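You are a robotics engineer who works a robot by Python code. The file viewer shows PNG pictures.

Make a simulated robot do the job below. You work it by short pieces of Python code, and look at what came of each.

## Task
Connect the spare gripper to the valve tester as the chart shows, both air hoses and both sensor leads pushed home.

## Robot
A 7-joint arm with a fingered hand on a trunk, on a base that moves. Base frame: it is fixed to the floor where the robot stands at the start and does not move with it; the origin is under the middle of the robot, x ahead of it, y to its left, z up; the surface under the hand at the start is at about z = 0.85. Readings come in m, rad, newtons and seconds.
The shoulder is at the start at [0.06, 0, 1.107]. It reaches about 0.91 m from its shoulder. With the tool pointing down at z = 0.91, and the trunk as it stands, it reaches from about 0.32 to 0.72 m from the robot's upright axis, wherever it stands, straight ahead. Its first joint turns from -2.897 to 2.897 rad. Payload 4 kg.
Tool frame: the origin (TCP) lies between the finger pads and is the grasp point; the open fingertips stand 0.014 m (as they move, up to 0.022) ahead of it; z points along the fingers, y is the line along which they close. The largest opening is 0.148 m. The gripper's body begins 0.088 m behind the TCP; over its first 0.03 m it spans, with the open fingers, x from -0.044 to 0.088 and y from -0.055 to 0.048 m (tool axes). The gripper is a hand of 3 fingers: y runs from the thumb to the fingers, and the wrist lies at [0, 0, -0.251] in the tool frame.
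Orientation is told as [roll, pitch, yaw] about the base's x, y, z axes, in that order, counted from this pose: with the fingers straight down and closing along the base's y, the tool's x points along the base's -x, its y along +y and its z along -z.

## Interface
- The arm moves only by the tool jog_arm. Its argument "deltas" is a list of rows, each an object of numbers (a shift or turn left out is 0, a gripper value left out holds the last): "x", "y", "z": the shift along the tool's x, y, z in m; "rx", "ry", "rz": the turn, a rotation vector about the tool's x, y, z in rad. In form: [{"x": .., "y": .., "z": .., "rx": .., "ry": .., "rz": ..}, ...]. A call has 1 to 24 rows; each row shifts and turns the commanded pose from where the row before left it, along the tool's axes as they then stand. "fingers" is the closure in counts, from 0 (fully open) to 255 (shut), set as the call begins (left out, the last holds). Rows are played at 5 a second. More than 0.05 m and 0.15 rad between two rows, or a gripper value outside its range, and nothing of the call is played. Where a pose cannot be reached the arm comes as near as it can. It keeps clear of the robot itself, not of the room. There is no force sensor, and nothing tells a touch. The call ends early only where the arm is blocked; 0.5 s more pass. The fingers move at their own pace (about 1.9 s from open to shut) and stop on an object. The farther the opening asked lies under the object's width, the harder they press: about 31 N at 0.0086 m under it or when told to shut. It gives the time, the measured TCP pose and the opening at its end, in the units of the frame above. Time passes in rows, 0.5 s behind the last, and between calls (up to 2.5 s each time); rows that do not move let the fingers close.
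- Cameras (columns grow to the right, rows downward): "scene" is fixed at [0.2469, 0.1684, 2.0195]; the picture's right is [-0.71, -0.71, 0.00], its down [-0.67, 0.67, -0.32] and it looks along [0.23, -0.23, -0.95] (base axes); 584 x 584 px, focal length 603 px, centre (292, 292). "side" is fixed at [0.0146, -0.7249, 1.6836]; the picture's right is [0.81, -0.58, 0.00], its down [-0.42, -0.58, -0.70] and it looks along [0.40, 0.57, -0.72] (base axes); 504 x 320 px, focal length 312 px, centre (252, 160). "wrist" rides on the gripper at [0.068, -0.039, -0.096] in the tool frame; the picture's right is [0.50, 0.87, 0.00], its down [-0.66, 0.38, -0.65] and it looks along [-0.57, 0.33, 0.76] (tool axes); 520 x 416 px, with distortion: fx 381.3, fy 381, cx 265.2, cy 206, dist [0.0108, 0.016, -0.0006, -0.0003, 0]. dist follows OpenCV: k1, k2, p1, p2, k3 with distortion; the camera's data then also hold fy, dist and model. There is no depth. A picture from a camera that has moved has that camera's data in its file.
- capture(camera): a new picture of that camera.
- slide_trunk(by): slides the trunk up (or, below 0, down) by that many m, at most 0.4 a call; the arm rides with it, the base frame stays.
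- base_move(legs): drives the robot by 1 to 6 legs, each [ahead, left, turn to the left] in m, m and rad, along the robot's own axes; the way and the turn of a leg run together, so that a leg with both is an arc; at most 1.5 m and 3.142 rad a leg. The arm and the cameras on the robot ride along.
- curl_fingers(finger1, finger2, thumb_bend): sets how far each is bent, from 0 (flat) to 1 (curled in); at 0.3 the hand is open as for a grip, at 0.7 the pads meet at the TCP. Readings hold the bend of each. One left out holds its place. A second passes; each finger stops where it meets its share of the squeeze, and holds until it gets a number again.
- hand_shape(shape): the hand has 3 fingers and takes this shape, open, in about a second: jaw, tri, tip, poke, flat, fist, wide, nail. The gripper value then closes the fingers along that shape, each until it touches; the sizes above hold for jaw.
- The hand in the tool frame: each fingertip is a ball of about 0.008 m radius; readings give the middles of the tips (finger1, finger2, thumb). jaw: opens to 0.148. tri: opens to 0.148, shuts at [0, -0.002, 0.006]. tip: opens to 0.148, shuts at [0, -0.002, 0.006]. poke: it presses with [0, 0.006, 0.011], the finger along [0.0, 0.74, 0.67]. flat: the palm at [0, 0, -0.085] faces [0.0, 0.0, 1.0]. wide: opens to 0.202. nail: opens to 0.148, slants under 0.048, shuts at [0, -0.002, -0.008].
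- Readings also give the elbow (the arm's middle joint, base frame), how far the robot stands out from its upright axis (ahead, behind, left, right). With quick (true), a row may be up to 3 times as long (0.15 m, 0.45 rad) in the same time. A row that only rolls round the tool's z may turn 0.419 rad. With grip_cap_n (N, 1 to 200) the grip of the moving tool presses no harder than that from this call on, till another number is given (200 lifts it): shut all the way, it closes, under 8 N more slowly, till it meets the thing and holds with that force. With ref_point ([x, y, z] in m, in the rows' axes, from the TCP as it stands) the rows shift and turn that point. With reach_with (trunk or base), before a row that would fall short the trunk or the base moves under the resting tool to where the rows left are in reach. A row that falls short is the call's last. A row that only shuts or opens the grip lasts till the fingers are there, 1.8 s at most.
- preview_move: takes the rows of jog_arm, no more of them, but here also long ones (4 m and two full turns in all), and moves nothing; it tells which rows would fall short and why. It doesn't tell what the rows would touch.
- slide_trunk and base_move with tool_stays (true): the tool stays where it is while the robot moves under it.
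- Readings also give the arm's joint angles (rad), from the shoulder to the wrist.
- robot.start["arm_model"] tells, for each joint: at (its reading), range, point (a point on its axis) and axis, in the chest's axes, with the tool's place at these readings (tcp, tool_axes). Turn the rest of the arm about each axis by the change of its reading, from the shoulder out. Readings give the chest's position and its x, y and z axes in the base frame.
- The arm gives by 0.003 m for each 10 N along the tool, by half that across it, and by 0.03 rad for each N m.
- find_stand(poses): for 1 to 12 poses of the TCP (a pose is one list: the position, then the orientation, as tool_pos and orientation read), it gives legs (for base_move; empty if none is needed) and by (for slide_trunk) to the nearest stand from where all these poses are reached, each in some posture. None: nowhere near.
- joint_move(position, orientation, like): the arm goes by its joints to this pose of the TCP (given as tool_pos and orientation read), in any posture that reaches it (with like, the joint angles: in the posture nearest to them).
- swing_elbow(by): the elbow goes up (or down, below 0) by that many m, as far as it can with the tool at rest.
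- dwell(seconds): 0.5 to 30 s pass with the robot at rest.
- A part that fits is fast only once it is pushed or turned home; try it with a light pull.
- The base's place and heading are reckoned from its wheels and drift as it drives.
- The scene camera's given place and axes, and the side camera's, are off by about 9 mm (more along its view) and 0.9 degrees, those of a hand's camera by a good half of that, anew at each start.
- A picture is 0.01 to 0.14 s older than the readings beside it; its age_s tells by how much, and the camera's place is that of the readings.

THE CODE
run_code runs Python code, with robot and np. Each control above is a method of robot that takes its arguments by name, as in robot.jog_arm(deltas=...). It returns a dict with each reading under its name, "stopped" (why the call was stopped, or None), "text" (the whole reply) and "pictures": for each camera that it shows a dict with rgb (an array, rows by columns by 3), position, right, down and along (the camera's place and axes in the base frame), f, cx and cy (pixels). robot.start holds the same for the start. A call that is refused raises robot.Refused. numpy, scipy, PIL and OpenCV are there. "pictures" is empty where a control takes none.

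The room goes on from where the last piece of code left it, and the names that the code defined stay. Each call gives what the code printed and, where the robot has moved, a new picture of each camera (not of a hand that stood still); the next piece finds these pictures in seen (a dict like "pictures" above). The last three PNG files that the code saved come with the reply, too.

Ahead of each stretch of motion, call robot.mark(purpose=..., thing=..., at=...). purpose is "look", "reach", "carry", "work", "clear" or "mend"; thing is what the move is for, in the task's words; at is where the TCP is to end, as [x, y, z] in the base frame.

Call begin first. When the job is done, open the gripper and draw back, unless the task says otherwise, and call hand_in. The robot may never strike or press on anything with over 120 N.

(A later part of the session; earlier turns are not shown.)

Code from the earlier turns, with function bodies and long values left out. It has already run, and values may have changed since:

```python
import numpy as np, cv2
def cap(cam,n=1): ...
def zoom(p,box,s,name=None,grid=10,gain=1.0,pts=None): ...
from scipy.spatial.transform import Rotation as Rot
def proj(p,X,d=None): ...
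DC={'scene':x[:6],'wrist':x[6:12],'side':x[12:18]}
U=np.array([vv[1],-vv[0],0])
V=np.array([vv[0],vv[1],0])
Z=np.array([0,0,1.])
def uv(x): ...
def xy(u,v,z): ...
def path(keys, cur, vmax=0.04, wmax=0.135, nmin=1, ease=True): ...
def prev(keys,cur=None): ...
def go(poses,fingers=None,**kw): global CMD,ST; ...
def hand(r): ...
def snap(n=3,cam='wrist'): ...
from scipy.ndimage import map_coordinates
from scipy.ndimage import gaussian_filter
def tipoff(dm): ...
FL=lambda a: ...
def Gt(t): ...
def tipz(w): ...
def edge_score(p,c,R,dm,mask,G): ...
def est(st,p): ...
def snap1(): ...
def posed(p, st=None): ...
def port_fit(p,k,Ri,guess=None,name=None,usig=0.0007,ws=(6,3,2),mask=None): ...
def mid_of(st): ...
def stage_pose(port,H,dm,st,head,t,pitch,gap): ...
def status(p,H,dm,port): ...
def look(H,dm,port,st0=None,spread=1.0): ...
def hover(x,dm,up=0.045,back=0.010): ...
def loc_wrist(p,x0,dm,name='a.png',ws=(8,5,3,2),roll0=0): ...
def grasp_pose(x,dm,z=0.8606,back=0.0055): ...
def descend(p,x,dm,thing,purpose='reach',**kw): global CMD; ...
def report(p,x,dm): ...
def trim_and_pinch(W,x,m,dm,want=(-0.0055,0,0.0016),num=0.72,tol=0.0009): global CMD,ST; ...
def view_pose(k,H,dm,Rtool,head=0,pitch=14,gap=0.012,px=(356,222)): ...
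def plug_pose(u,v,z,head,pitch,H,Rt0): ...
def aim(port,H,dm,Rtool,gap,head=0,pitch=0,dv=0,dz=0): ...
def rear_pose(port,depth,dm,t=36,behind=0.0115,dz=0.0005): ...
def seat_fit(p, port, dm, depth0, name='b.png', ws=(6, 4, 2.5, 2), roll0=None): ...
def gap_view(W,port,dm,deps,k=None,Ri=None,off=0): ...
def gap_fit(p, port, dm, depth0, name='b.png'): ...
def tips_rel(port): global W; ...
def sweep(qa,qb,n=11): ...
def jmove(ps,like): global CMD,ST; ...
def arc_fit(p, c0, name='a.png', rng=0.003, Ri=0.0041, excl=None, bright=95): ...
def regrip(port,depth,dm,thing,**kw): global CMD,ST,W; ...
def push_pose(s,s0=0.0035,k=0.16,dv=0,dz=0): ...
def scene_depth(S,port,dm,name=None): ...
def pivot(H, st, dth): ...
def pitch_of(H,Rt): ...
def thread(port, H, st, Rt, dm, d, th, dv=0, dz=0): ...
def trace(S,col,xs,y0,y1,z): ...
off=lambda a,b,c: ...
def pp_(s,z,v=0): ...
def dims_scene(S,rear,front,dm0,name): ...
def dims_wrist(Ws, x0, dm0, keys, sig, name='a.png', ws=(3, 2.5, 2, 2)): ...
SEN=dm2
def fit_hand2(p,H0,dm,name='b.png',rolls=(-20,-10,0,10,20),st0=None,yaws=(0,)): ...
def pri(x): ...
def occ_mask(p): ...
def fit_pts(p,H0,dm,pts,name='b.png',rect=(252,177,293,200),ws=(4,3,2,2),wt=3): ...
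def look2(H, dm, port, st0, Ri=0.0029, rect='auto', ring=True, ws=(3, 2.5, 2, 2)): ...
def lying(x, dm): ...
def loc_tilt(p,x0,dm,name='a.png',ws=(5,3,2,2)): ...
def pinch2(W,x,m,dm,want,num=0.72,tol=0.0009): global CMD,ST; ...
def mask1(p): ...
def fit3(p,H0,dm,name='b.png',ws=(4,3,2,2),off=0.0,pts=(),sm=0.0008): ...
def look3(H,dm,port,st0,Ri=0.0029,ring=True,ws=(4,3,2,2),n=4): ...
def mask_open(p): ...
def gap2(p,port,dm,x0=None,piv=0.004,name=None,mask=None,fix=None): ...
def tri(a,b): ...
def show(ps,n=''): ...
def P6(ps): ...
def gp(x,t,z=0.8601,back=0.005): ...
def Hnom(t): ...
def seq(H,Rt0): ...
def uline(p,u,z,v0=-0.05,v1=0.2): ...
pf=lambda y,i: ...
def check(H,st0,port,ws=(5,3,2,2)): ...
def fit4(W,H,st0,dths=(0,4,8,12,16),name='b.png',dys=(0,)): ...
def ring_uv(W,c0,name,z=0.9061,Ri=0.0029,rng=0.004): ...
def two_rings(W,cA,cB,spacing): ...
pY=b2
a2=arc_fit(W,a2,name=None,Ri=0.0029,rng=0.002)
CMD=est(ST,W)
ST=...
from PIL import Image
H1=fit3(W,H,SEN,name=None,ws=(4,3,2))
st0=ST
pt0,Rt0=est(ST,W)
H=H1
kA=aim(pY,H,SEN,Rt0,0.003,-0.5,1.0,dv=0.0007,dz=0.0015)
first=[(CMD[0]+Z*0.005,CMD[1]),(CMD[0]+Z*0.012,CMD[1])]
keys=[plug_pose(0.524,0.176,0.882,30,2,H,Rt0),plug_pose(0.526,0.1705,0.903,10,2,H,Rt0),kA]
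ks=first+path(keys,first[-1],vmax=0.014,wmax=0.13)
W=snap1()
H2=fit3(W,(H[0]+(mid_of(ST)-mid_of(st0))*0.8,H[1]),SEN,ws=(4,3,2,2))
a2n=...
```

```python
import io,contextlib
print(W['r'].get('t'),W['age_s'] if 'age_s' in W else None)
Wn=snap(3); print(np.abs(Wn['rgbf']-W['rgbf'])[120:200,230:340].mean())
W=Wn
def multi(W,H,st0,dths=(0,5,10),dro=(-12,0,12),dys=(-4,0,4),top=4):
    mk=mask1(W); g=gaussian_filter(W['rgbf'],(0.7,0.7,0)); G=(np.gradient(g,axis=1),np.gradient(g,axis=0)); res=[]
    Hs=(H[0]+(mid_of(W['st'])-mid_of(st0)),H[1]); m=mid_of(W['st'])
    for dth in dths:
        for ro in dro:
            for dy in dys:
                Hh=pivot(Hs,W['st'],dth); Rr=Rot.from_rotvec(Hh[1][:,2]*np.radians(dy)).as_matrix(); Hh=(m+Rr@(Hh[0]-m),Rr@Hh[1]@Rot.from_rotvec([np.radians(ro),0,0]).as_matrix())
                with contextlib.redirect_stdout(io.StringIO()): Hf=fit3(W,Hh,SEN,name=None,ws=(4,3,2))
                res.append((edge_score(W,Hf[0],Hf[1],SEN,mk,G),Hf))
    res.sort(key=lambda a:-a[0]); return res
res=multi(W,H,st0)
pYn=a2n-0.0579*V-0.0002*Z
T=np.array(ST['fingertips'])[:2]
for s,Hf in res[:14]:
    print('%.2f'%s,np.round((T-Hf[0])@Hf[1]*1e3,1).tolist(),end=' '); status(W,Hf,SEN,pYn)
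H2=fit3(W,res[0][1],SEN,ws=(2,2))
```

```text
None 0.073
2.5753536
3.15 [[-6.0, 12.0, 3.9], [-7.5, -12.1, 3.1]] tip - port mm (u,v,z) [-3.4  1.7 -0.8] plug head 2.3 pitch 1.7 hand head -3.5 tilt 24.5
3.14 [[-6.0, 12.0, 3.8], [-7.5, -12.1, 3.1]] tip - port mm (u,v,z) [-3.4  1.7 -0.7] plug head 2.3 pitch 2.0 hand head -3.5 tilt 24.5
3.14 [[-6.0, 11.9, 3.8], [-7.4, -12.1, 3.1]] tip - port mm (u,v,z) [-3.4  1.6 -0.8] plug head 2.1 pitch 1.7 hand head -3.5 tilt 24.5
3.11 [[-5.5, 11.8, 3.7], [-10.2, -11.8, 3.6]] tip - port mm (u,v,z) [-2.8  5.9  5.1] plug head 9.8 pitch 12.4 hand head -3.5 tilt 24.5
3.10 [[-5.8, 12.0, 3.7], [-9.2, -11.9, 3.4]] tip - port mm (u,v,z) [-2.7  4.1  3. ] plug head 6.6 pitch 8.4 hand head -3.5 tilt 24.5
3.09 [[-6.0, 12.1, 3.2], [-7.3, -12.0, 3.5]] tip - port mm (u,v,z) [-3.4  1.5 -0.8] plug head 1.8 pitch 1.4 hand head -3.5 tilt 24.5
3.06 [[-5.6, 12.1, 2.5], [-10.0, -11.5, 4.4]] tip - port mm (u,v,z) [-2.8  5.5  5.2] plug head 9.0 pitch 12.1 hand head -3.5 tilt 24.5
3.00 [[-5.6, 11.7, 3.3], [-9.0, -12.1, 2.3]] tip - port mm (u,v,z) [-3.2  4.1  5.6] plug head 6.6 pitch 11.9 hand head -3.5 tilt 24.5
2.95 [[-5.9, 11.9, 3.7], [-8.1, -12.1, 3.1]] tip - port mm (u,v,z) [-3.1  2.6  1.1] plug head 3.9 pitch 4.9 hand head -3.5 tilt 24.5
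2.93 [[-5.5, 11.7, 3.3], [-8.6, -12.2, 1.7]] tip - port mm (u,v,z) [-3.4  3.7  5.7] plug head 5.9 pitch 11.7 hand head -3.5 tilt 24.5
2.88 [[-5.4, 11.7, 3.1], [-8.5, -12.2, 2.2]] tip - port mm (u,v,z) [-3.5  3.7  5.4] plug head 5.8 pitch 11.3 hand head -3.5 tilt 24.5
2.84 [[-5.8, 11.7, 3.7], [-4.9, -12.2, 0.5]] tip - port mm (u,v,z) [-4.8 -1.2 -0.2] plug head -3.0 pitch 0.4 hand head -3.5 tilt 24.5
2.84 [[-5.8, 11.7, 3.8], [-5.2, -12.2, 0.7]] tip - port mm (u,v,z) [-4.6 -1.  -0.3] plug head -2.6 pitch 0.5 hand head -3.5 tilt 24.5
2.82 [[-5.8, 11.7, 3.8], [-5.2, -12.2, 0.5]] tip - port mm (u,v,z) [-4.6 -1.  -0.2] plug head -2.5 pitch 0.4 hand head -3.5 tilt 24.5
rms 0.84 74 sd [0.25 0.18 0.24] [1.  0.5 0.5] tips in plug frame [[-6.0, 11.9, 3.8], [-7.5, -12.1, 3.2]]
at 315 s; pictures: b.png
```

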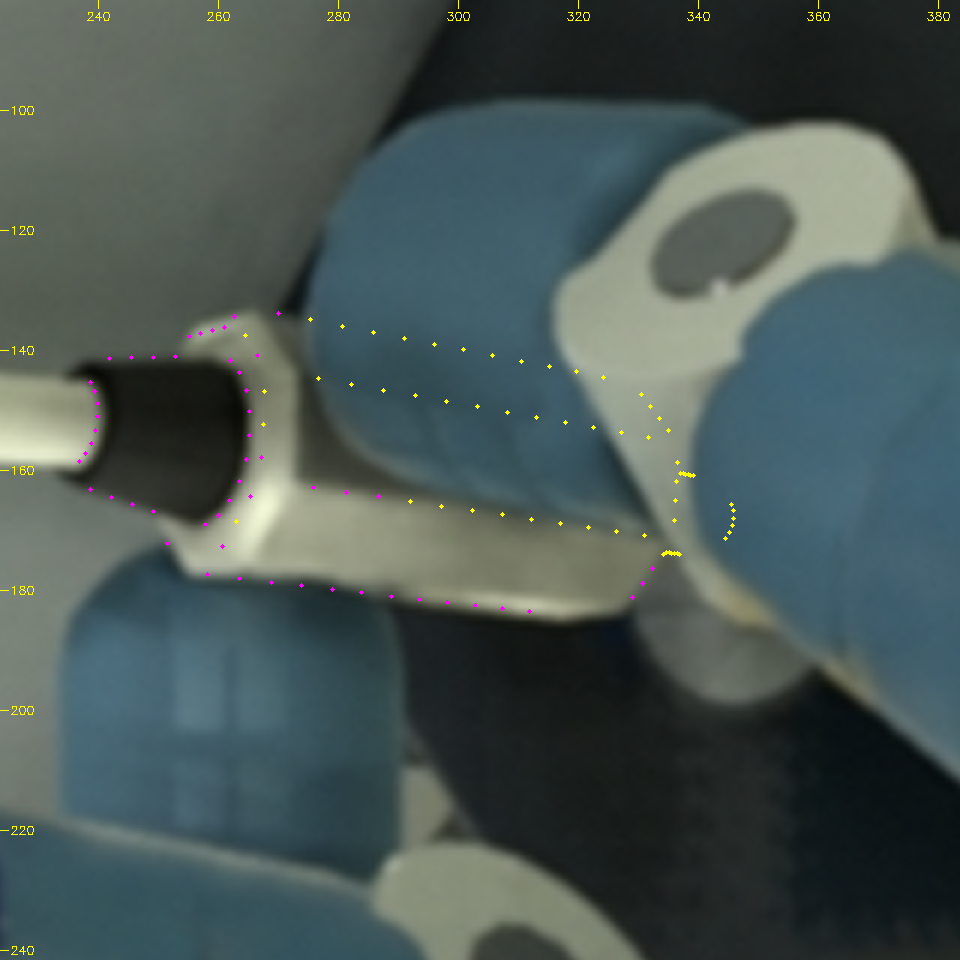

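```python
try:
    bY=arc_fit(W,pYn,name='c.png',Ri=0.0029,rng=0.002); print('Y by X',uv(pYn))
except Exception as e: print(e)
H=H2; st0=ST; pt,Rt=est(ST,W)
def rel(k,pt,Rt): return (CMD[0]+k[0]-pt,k[1]@Rt.T@CMD[1])
k1=rel(aim(pYn,H,SEN,Rt,0.002,1.0,1.5,dv=0.0008,dz=0.0005),pt,Rt); k2=rel(aim(pYn,H,SEN,Rt,-0.0012,0.8,1.5,dv=0.0008,dz=0.0005),pt,Rt)
print(np.round(uv(k1[0]-CMD[0])*1e3,1),np.round(uv(k2[0]-CMD[0])*1e3,1))
```

```text
ring [0.5626 0.1674 0.906 ] shift mm [ 0.3 -0. ] sd [0.06 0.07] n 37 med 0.20
Y by X [0.5626 0.1672 0.906 ]
[ 1.3 -0.1  1.5] [4.5 0.  1.5]
at 315 s; pictures: c.png
```

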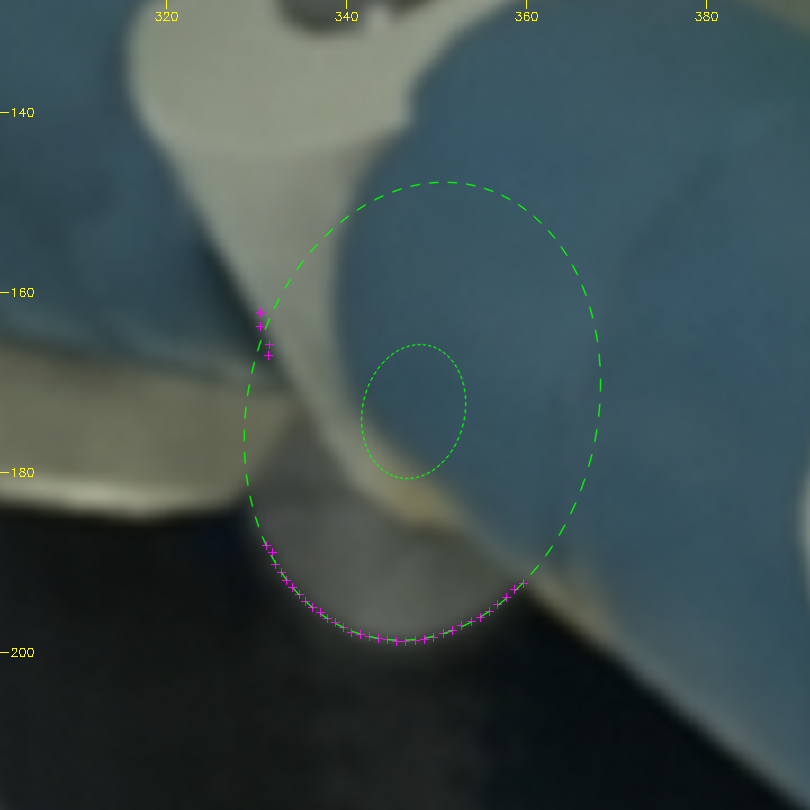

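```python
robot.mark(purpose='work',thing='white sensor lead',at=FL(k2[0]))
r=go([k1,k2]); hand(ST)
W=snap(3)
try: bY=arc_fit(W,bY,name='c.png',Ri=0.0029,rng=0.002)
except Exception as e: print(e)
aX=arc_fit(W,a2n,name=None,Ri=0.0029,rng=0.002); pYn=aX-0.0578*V-0.0002*Z
res=multi(W,H,st0,dths=(0,5),dro=(0,),dys=(-3,0,3)); T=np.array(ST['fingertips'])[:2]
for s,Hf in res:
    print('%.2f'%s,np.round((T-Hf[0])@Hf[1]*1e3,1).tolist(),end=' '); status(W,Hf,SEN,pYn)
H2=fit3(W,res[0][1],SEN,ws=(2,2))
```

```text
t 315.4 stopped None tcp [0.5255 0.1662 0.9157] err mm [ 0.1 -0.3  0.8] rot [-0.0087 -0.005  -0.0016] q [0.518, 0.298, 0.953, 1.824, -0.646, 0.853, 1.126]
width 0.0406 bend [0.67, 0.69, 1.0] tips [[0.012, 0.0014, 0.0071], [-0.0083, 0.0029, 0.0067], [-0.0002, 0.028, -0.0392]]
ring [0.5626 0.1674 0.9062] shift mm [-0.   0.3] sd [0.06 0.12] n 26 med 0.25
ring [0.5626 0.2252 0.9066] shift mm [0.1 0.3] sd [0.04 0.04] n 65 med 0.23
3.07 [[-6.0, 8.5, 7.1], [-6.0, -11.1, 1.4]] tip - port mm (u,v,z) [-0.9  1.   1.2] plug head 0.4 pitch 2.3 hand head -4.9 tilt 24.6
3.02 [[-6.2, 11.1, 0.6], [-6.2, -7.8, 8.1]] tip - port mm (u,v,z) [-0.7  1.1  1.6] plug head 0.6 pitch 3.5 hand head -4.9 tilt 24.6
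3.01 [[-6.1, 11.1, 0.6], [-6.2, -7.9, 8.0]] tip - port mm (u,v,z) [-0.7  1.2  1.6] plug head 0.7 pitch 3.4 hand head -4.9 tilt 24.6
2.81 [[-5.7, 10.0, 4.3], [-6.8, -10.3, 3.4]] tip - port mm (u,v,z) [-0.7  2.5  6.6] plug head 3.3 pitch 11.2 hand head -4.9 tilt 24.6
2.61 [[-4.9, 10.2, 2.3], [-8.9, -9.6, 4.4]] tip - port mm (u,v,z) [-1.2  7.   9.9] plug head 11.7 pitch 16.0 hand head -4.9 tilt 24.6
2.60 [[-6.9, 10.5, 1.5], [-5.3, -9.3, 5.9]] tip - port mm (u,v,z) [-1.1 -1.2  0.4] plug head -4.0 pitch -0.4 hand head -4.9 tilt 24.6
rms 0.61 78 sd [0.26 0.13 0.29] [1.1 0.7 0.4] tips in plug frame [[-6.1, 8.5, 7.2], [-6.0, -11.1, 1.5]]
at 315 s; pictures: scene, wrist, side, c.png, b.png
```

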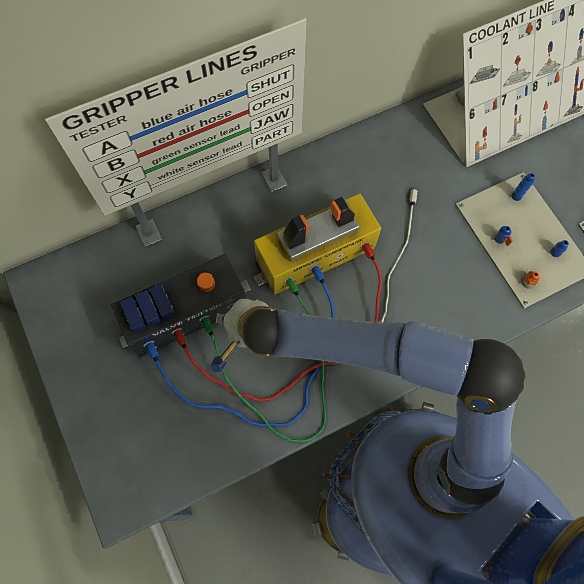

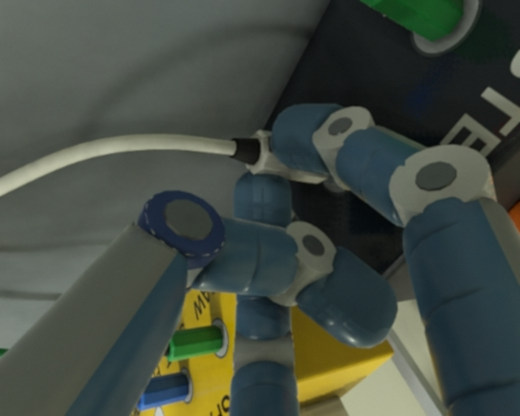

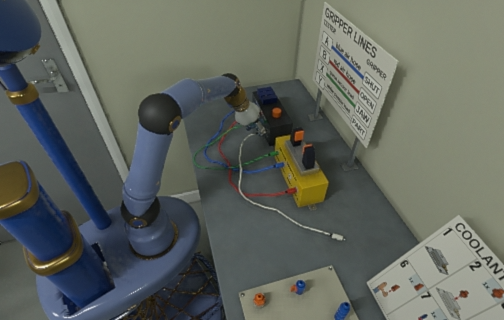

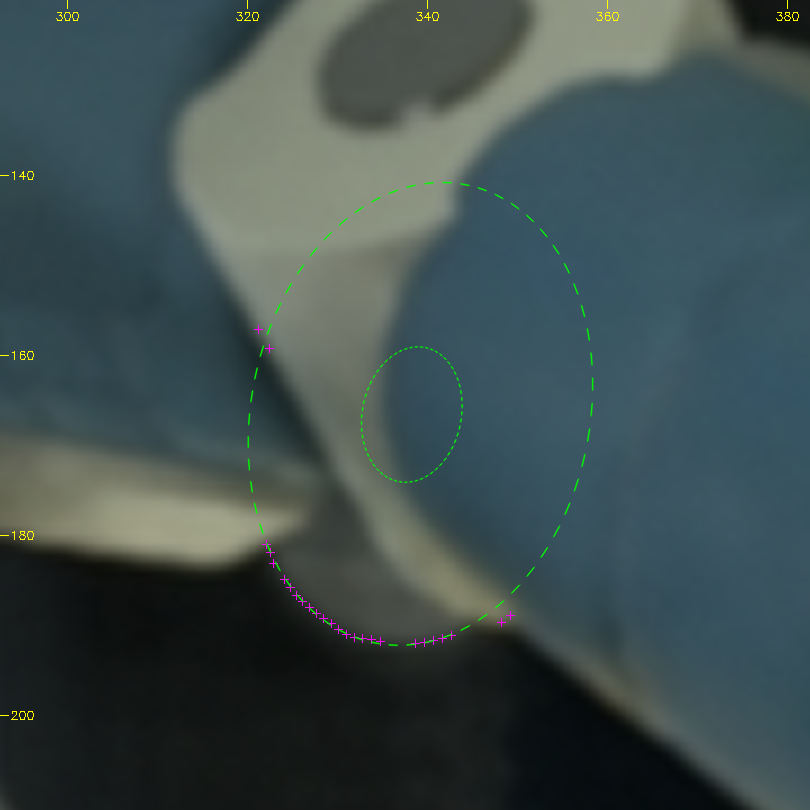

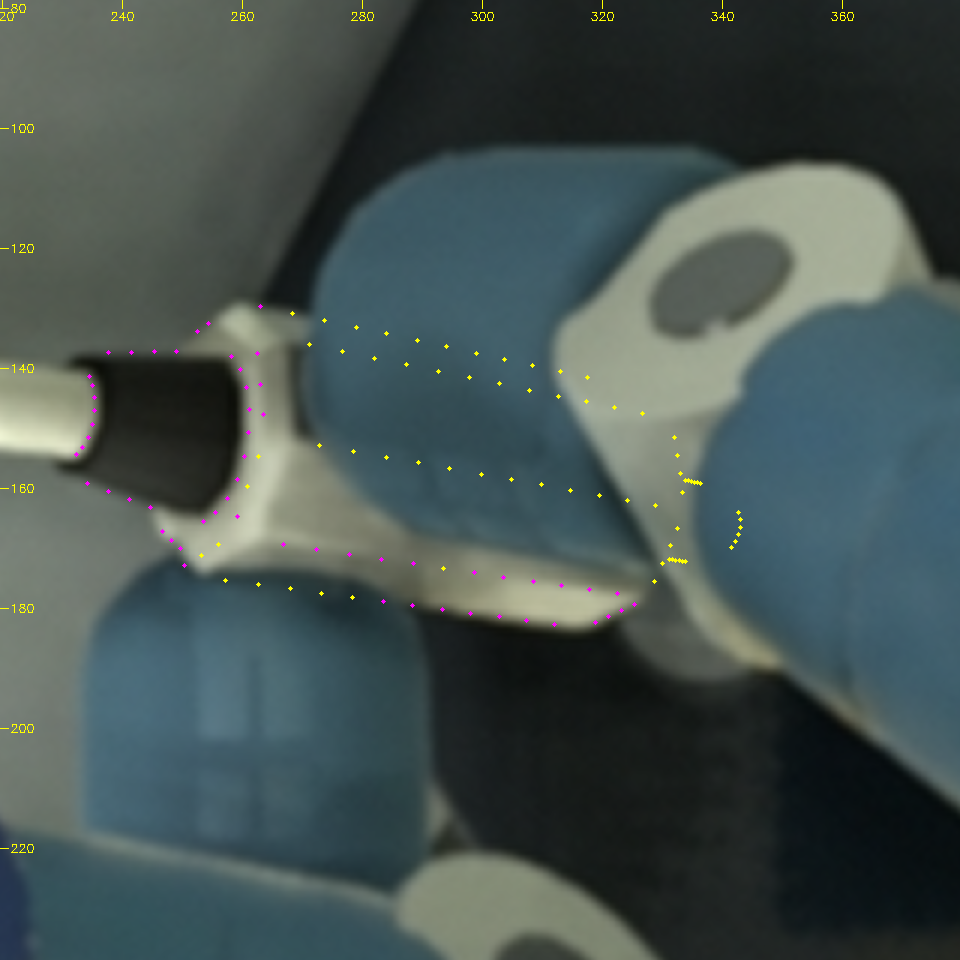

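```python
H=H2; st0=ST; N0=CMD
ks=[pp_(3.5,-0.6,-0.2),pp_(8.0,0.2,-0.2)]
robot.mark(purpose='work',thing='white sensor lead',at=FL(ks[-1][0]))
r=go(ks); hand(ST)
W=snap(3)
aX=arc_fit(W,aX,name=None,Ri=0.0029,rng=0.002); pYn=aX-0.0578*V-0.0002*Z
zoom(W,(170,70,410,250),4,'a.png',20,1.5)
```

```text
t 316.3 stopped None tcp [0.5314 0.1663 0.9151] err mm [-2. -0. -0.] rot [-0.0087 -0.005   0.0004] q [0.51, 0.319, 0.944, 1.803, -0.654, 0.862, 1.119]
width 0.0401 bend [0.69, 0.7, 1.0] tips [[0.0119, 0.0, 0.0063], [-0.0103, 0.0004, 0.0072], [0.0001, 0.028, -0.039]]
ring [0.5626 0.2251 0.9058] shift mm [-0.1 -0.8] sd [0.04 0.04] n 66 med 0.23
at 316 s; pictures: scene, wrist, side, a.png
```

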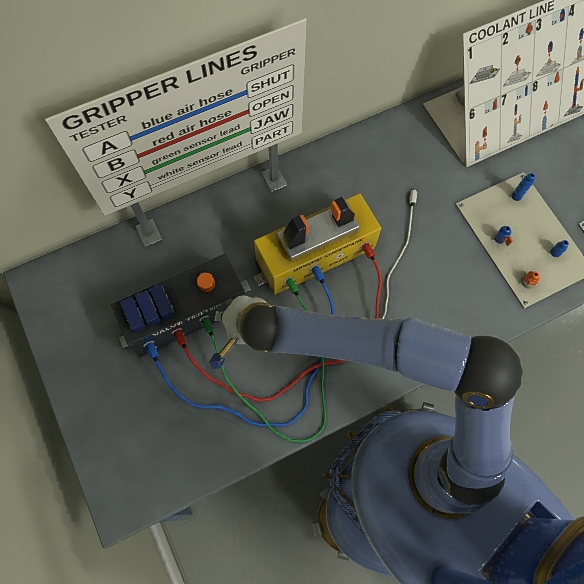

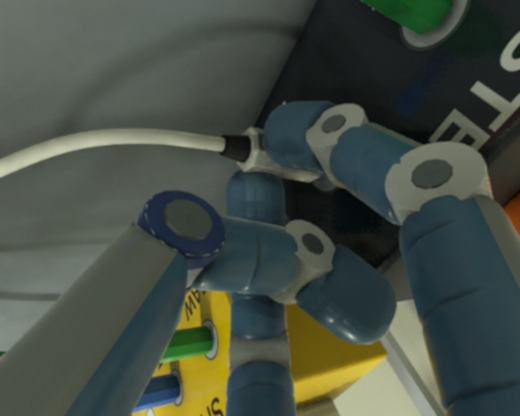

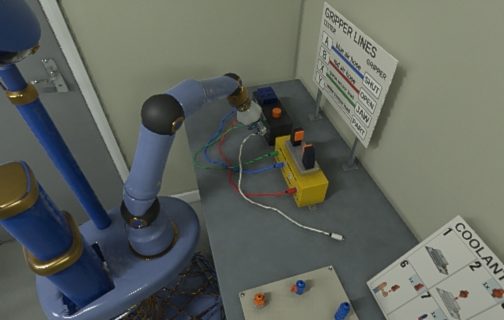

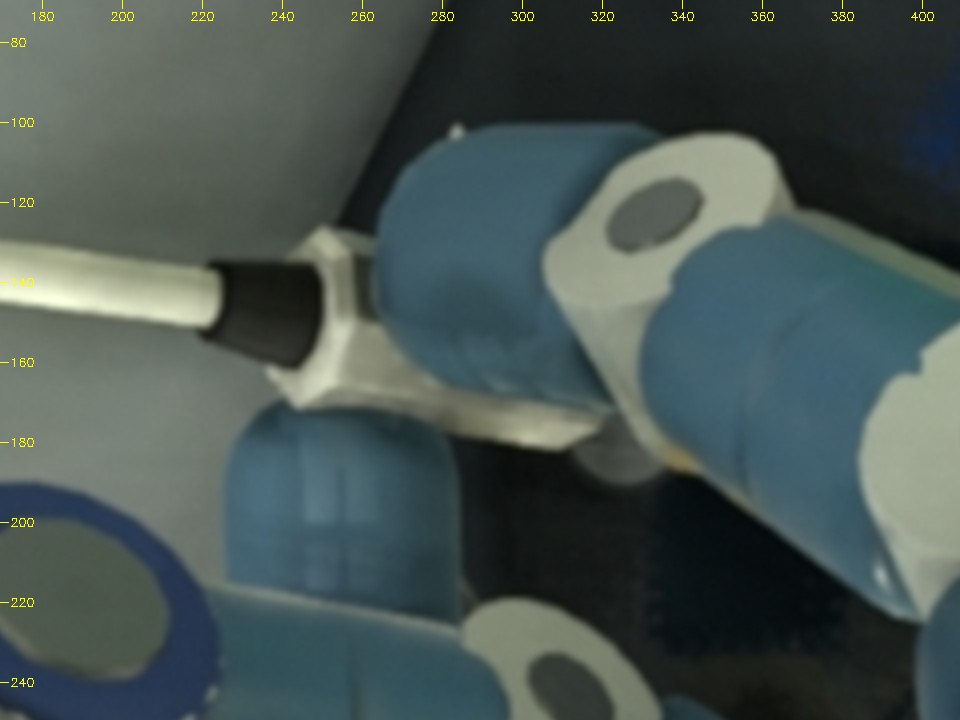

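```python
res=multi(W,H,st0,dths=(0,5),dro=(-10,0),dys=(-3,0,3)); T=np.array(ST['fingertips'])[:2]
for s,Hf in res[:8]:
    print('%.2f'%s,np.round((T-Hf[0])@Hf[1]*1e3,1).tolist(),end=' '); status(W,Hf,SEN,pYn)
H2=fit3(W,res[0][1],SEN,ws=(2,2))
bY=arc_fit(W,pYn,name='c.png',Ri=0.0029,rng=0.002)
xs=seat_fit(W,pYn,SEN,0.002,name='a.png',roll0=None)
```

```text
3.10 [[-4.7, 11.0, 6.3], [-5.8, -11.1, 4.8]] tip - port mm (u,v,z) [2.4 0.6 1.4] plug head 1.5 pitch 5.7 hand head -4.8 tilt 24.5
3.06 [[-4.7, 8.9, 9.2], [-6.1, -12.0, 1.9]] tip - port mm (u,v,z) [2.5 0.9 1.2] plug head 2.1 pitch 5.4 hand head -4.8 tilt 24.5
3.06 [[-4.7, 9.1, 9.1], [-6.1, -12.0, 2.2]] tip - port mm (u,v,z) [2.5 0.9 1.3] plug head 2.2 pitch 5.8 hand head -4.8 tilt 24.5
3.06 [[-4.7, 9.0, 9.2], [-6.1, -12.0, 2.1]] tip - port mm (u,v,z) [2.6 0.9 1.3] plug head 2.2 pitch 5.8 hand head -4.8 tilt 24.5
3.06 [[-4.7, 9.0, 9.2], [-6.1, -12.0, 1.9]] tip - port mm (u,v,z) [2.5 0.9 1.3] plug head 2.1 pitch 5.7 hand head -4.8 tilt 24.5
3.04 [[-4.5, 8.7, 9.0], [-5.9, -12.0, 1.2]] tip - port mm (u,v,z) [2.3 1.  1.2] plug head 2.2 pitch 4.8 hand head -4.8 tilt 24.5
3.01 [[-4.8, 8.9, 9.1], [-5.8, -12.1, 1.7]] tip - port mm (u,v,z) [2.4 0.5 0.8] plug head 1.4 pitch 4.6 hand head -4.8 tilt 24.5
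2.99 [[-4.4, 9.8, 7.5], [-5.9, -11.8, 2.5]] tip - port mm (u,v,z) [2.2 1.4 1.3] plug head 2.7 pitch 4.5 hand head -4.8 tilt 24.5
rms 0.70 79 sd [0.24 0.2  0.28] [1.5 1.  0.7] tips in plug frame [[-4.6, 10.9, 6.5], [-5.9, -11.2, 4.7]]
ring [0.5626 0.167  0.9054] shift mm [-0.3 -0.2] sd [0.18 0.13] n 8 med 0.15
depth mm 3.4 of 10.2 dv,dz [-0.3 -0.2] head,pitch,roll [ 1.8  5.8 -2.1] rms 0.67 86 score 3.14
at 316 s; pictures: b.png, c.png, a.png
```

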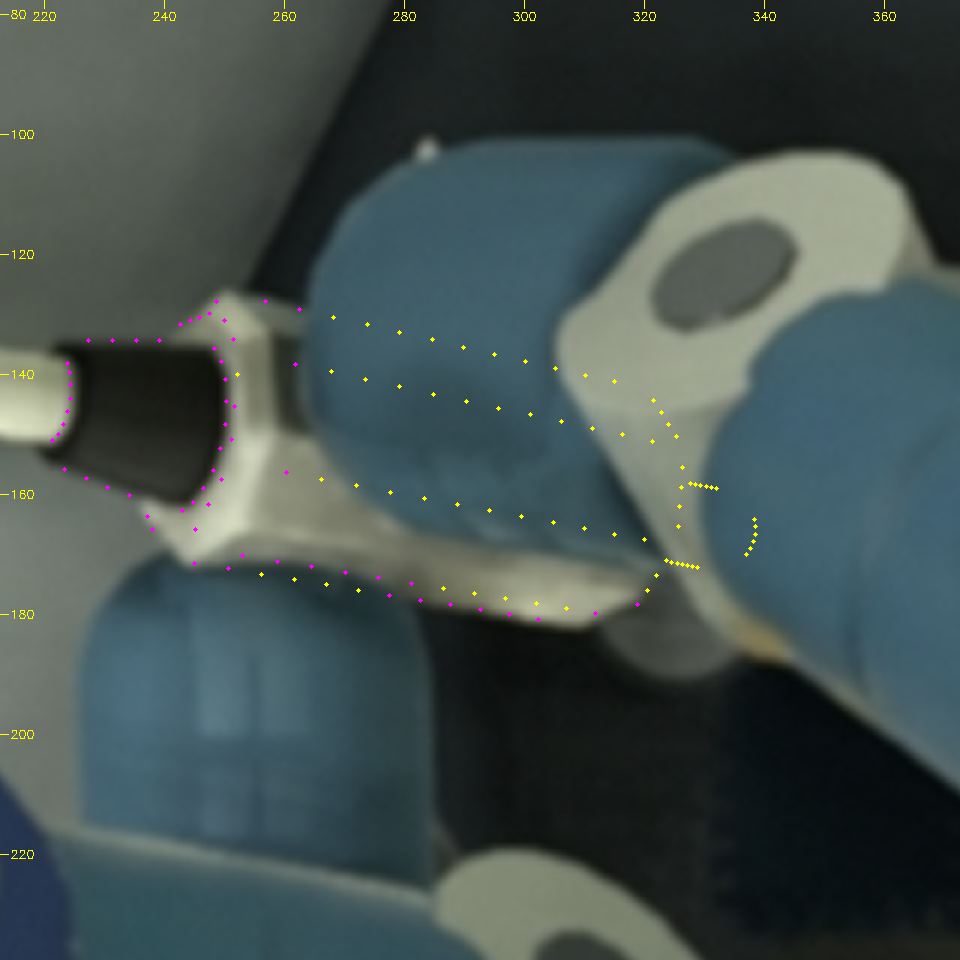

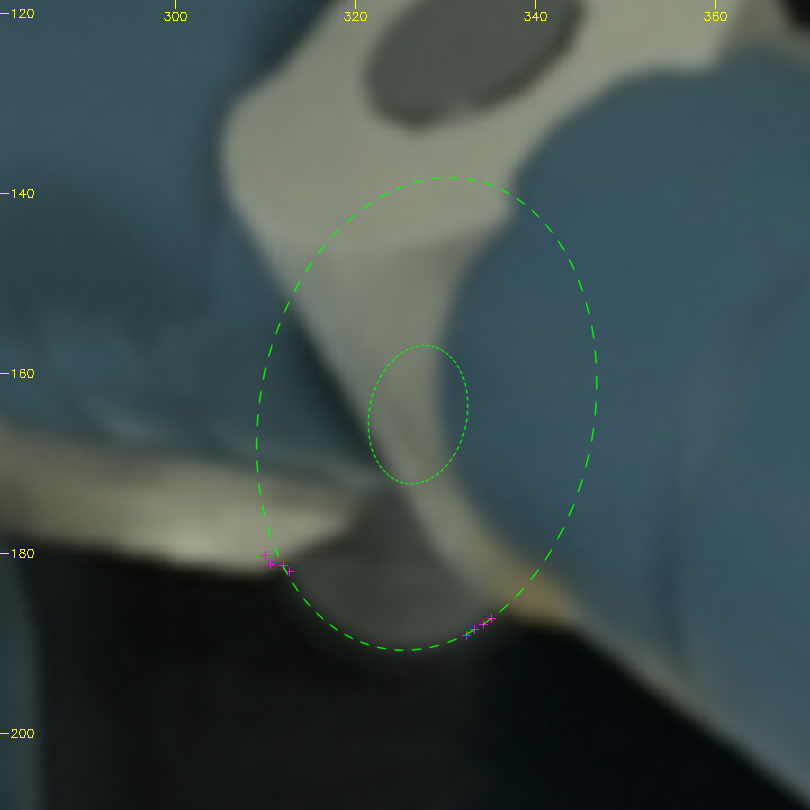

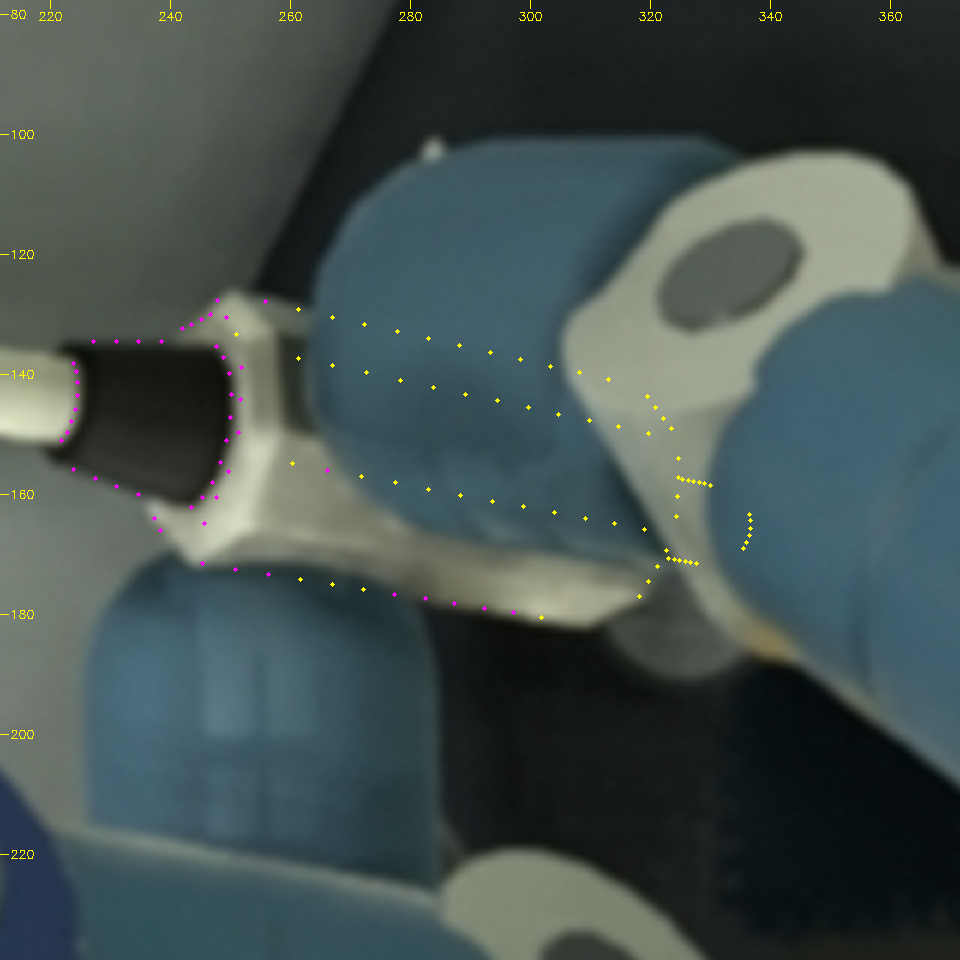

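```python
pY=xy(0.5626,0.1673,0.9059)
k=rear_pose(pY,0.0034,SEN,dz=0.0005); print(prev([k])[:120])
out=regrip(pY,0.0034,SEN,'white sensor lead',dz=0.0005); print(out)
```

```text
every row is in reach
fingertips at the last pose, as now bent (base frame): [[0.54, 0.004, 0.904], [0.533, -0.017, 0.90
width 0.0369 bend [0.61, 0.61, 0.99] tips [[0.0223, 0.0124, 0.0056], [-0.0216, 0.0117, 0.0055], [-0.0002, 0.0278, -0.0378]]
depth mm 3.0 of 10.2 dv,dz [-0.  -0.9] head,pitch,roll [  0.5   3.5 -12.5] rms 0.78 161 score 2.95
t 318.9 stopped None tcp [0.5041 0.1679 0.9089] err mm [-2.   0.6 -0.2] rot [ 0.007   0.0063 -0.0003] q [0.396, 0.178, 0.883, 2.021, -0.899, 0.733, 1.388]
width 0.036 bend [0.7, 0.69, 1.0] tips [[0.0079, 0.0032, 0.0056], [-0.0071, 0.0037, 0.0059], [-0.0002, 0.0278, -0.0378]]
tips - port [[-52.0, 8.1, 0.0], [-51.4, -6.9, 0.0]] tip y 3.4
depth mm -111.1 of 10.2 dv,dz [0. 0.] head,pitch,roll [-0.  -0.3 18.7] rms 0.20 53 score 0.36
(array([-0.0517,  0.0006,  0.    ]), array([-0.1111,  0.    ,  0.    , -0.0367, -0.2551, 18.7189]))
at 320 s; pictures: scene, wrist, side, c.png, b.png
```

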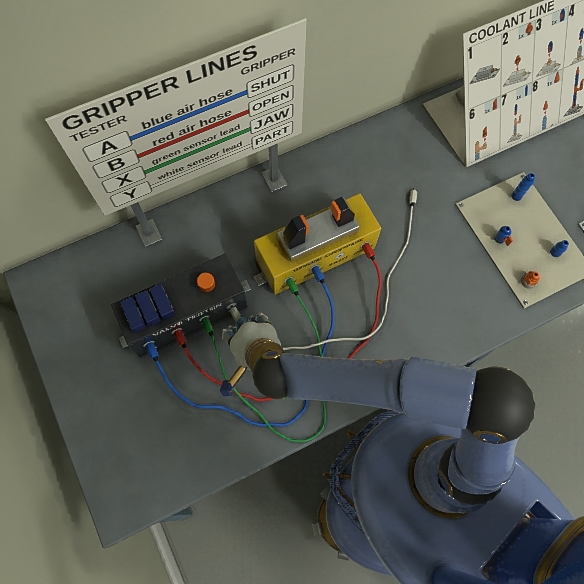

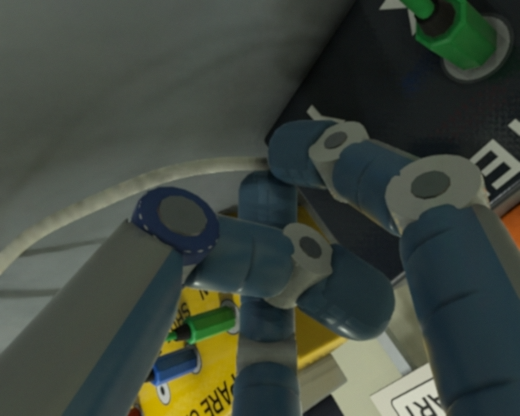

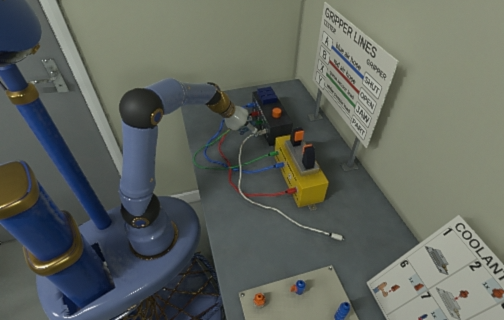

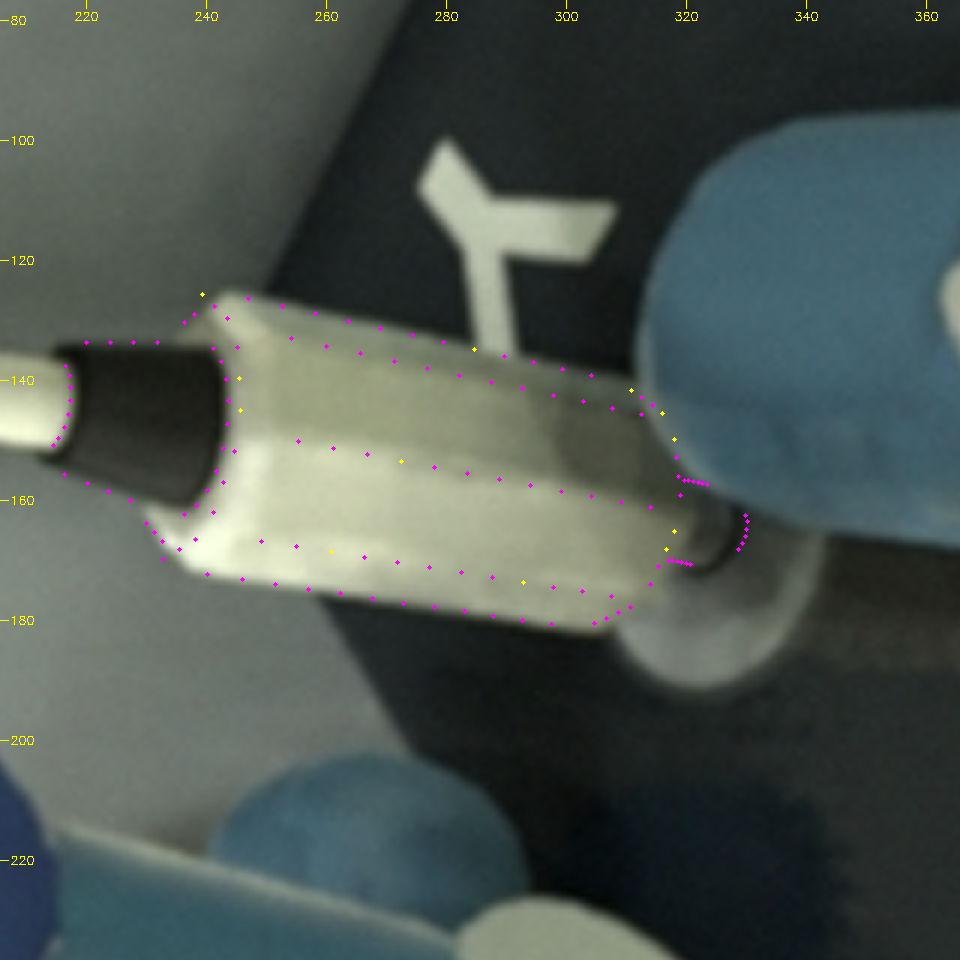

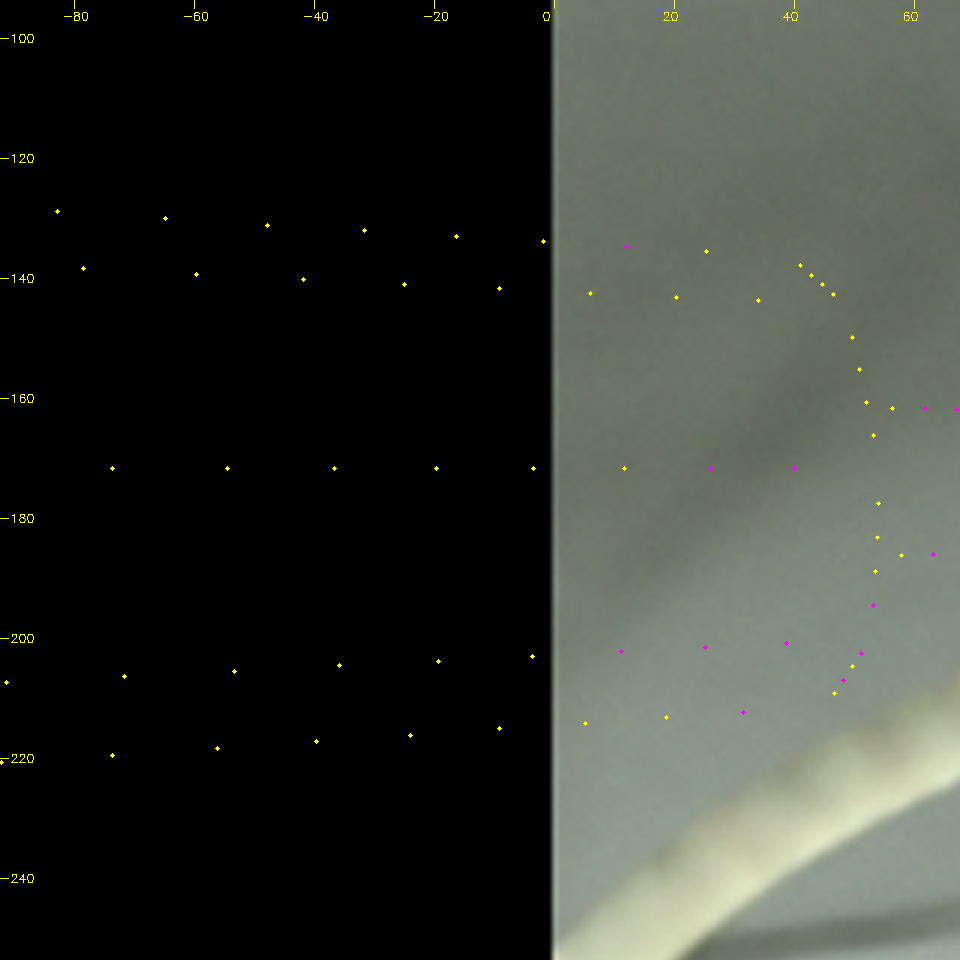

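```python
N0=CMD=est(ST,W)
ks=[pp_(4,0.3,-0.4),pp_(8,0.8,-0.5),pp_(11.5,1.4,-0.5),pp_(15,2.0,-0.5),pp_(18,2.5,-0.5),pp_(20.5,3.0,-0.5),pp_(20.5,3.0,-0.5)]
robot.mark(purpose='work',thing='white sensor lead',at=FL(ks[-1][0]))
r=go(ks); CMD=ks[-1]; hand(ST); m=tips_rel(pY)
zoom(W,(170,70,410,250),4,'a.png',20,1.5)
S=cap('scene',3); zoom(S,(190,270,290,370),9,'b.png',20,1.3)
```

```text
t 321.9 stopped None tcp [0.517  0.1679 0.9116] err mm [-8.3  0.9  0. ] rot [-0.0022  0.0104  0.0038] q [0.398, 0.216, 0.874, 1.969, -0.894, 0.754, 1.344]
width 0.037 bend [0.71, 0.7, 1.0] tips [[0.0072, 0.0, 0.0054], [-0.0097, 0.0007, 0.0051], [-0.0002, 0.0278, -0.0378]]
tips - port [[-42.1, 8.1, 1.6], [-41.6, -8.8, 2.2]] tip y 0.3
at 322 s; pictures: scene, wrist, side, a.png, b.png
```

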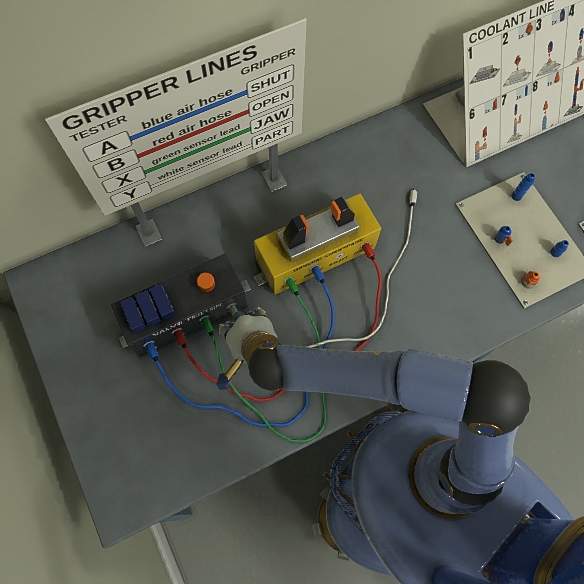

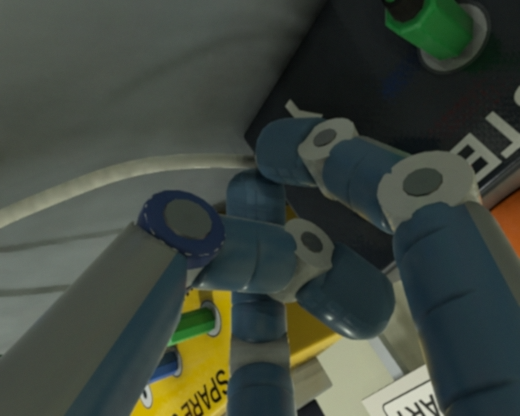

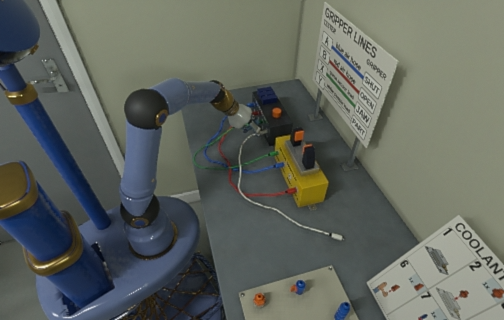

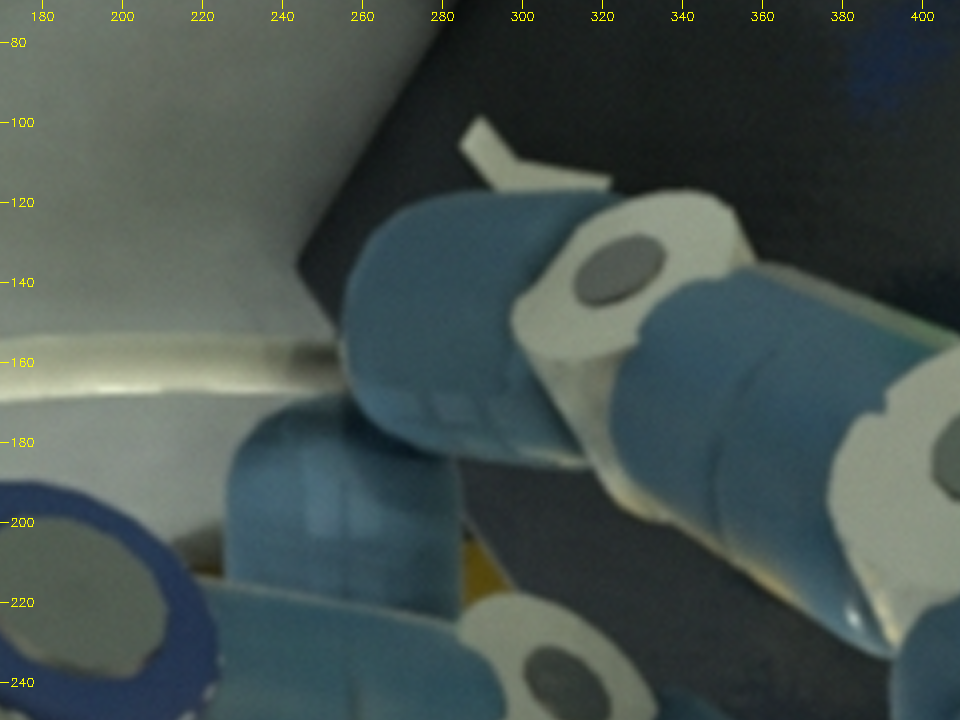

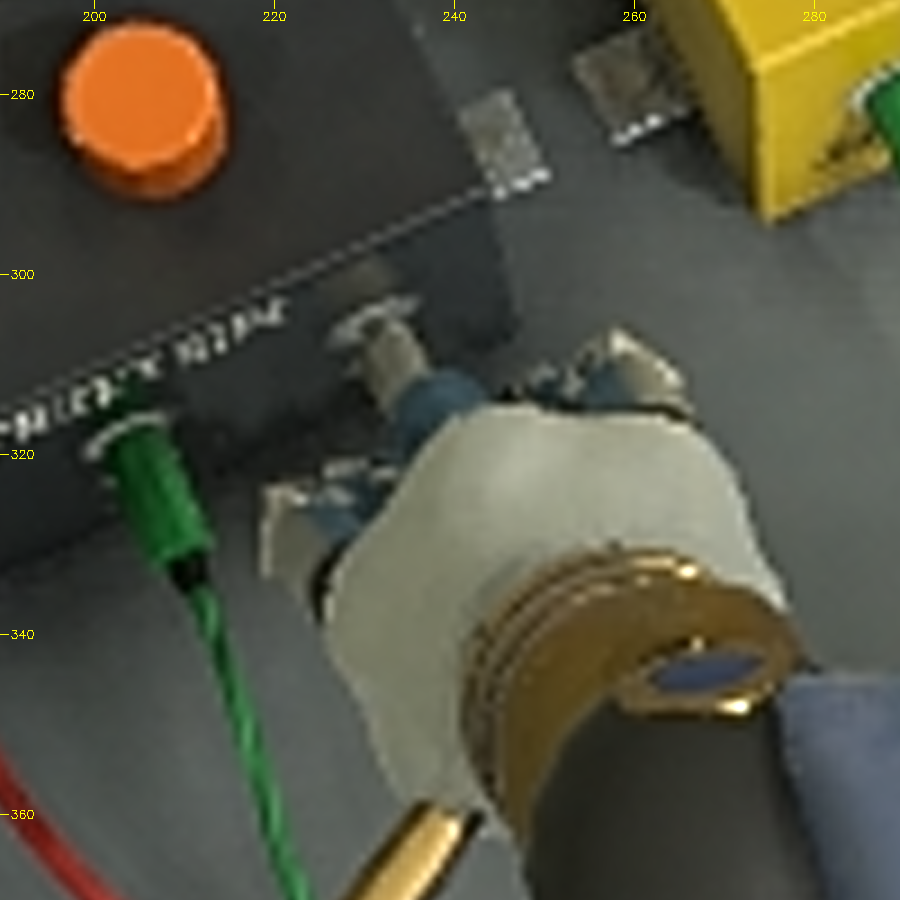

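```python
S=cap('scene',8); Sd=cap('side',8)
def axis_profile(S,port,name):
    q=np.array([port-U*s for s in np.arange(-0.006,0.03,0.001)]); w=proj(S,q,DC[name]); 
    return np.array([map_coordinates(S['rgbf'][:,:,k],[w[:,1],w[:,0]],order=3) for k in range(3)]).T.round()
print(DC.keys())
wy=proj(S,pY-np.array([0.0,0,0]),DC['scene']); print(wy)
a=zoom(S,(195,295,245,345),18,None,10,1.5); ws_=proj(Sd,pY,DC['side']); print(ws_)
b=zoom(Sd,(int(ws_[0])-25,int(ws_[1])-25,int(ws_[0])+25,int(ws_[1])+25),18,None,10,1.8)
Image.fromarray(np.hstack([a,b])).save('a.png')
```

```text
dict_keys(['scene', 'side', 'wrist'])
[231.4839 304.2576]
[267.1844 130.0228]
at 322 s; pictures: a.png
```

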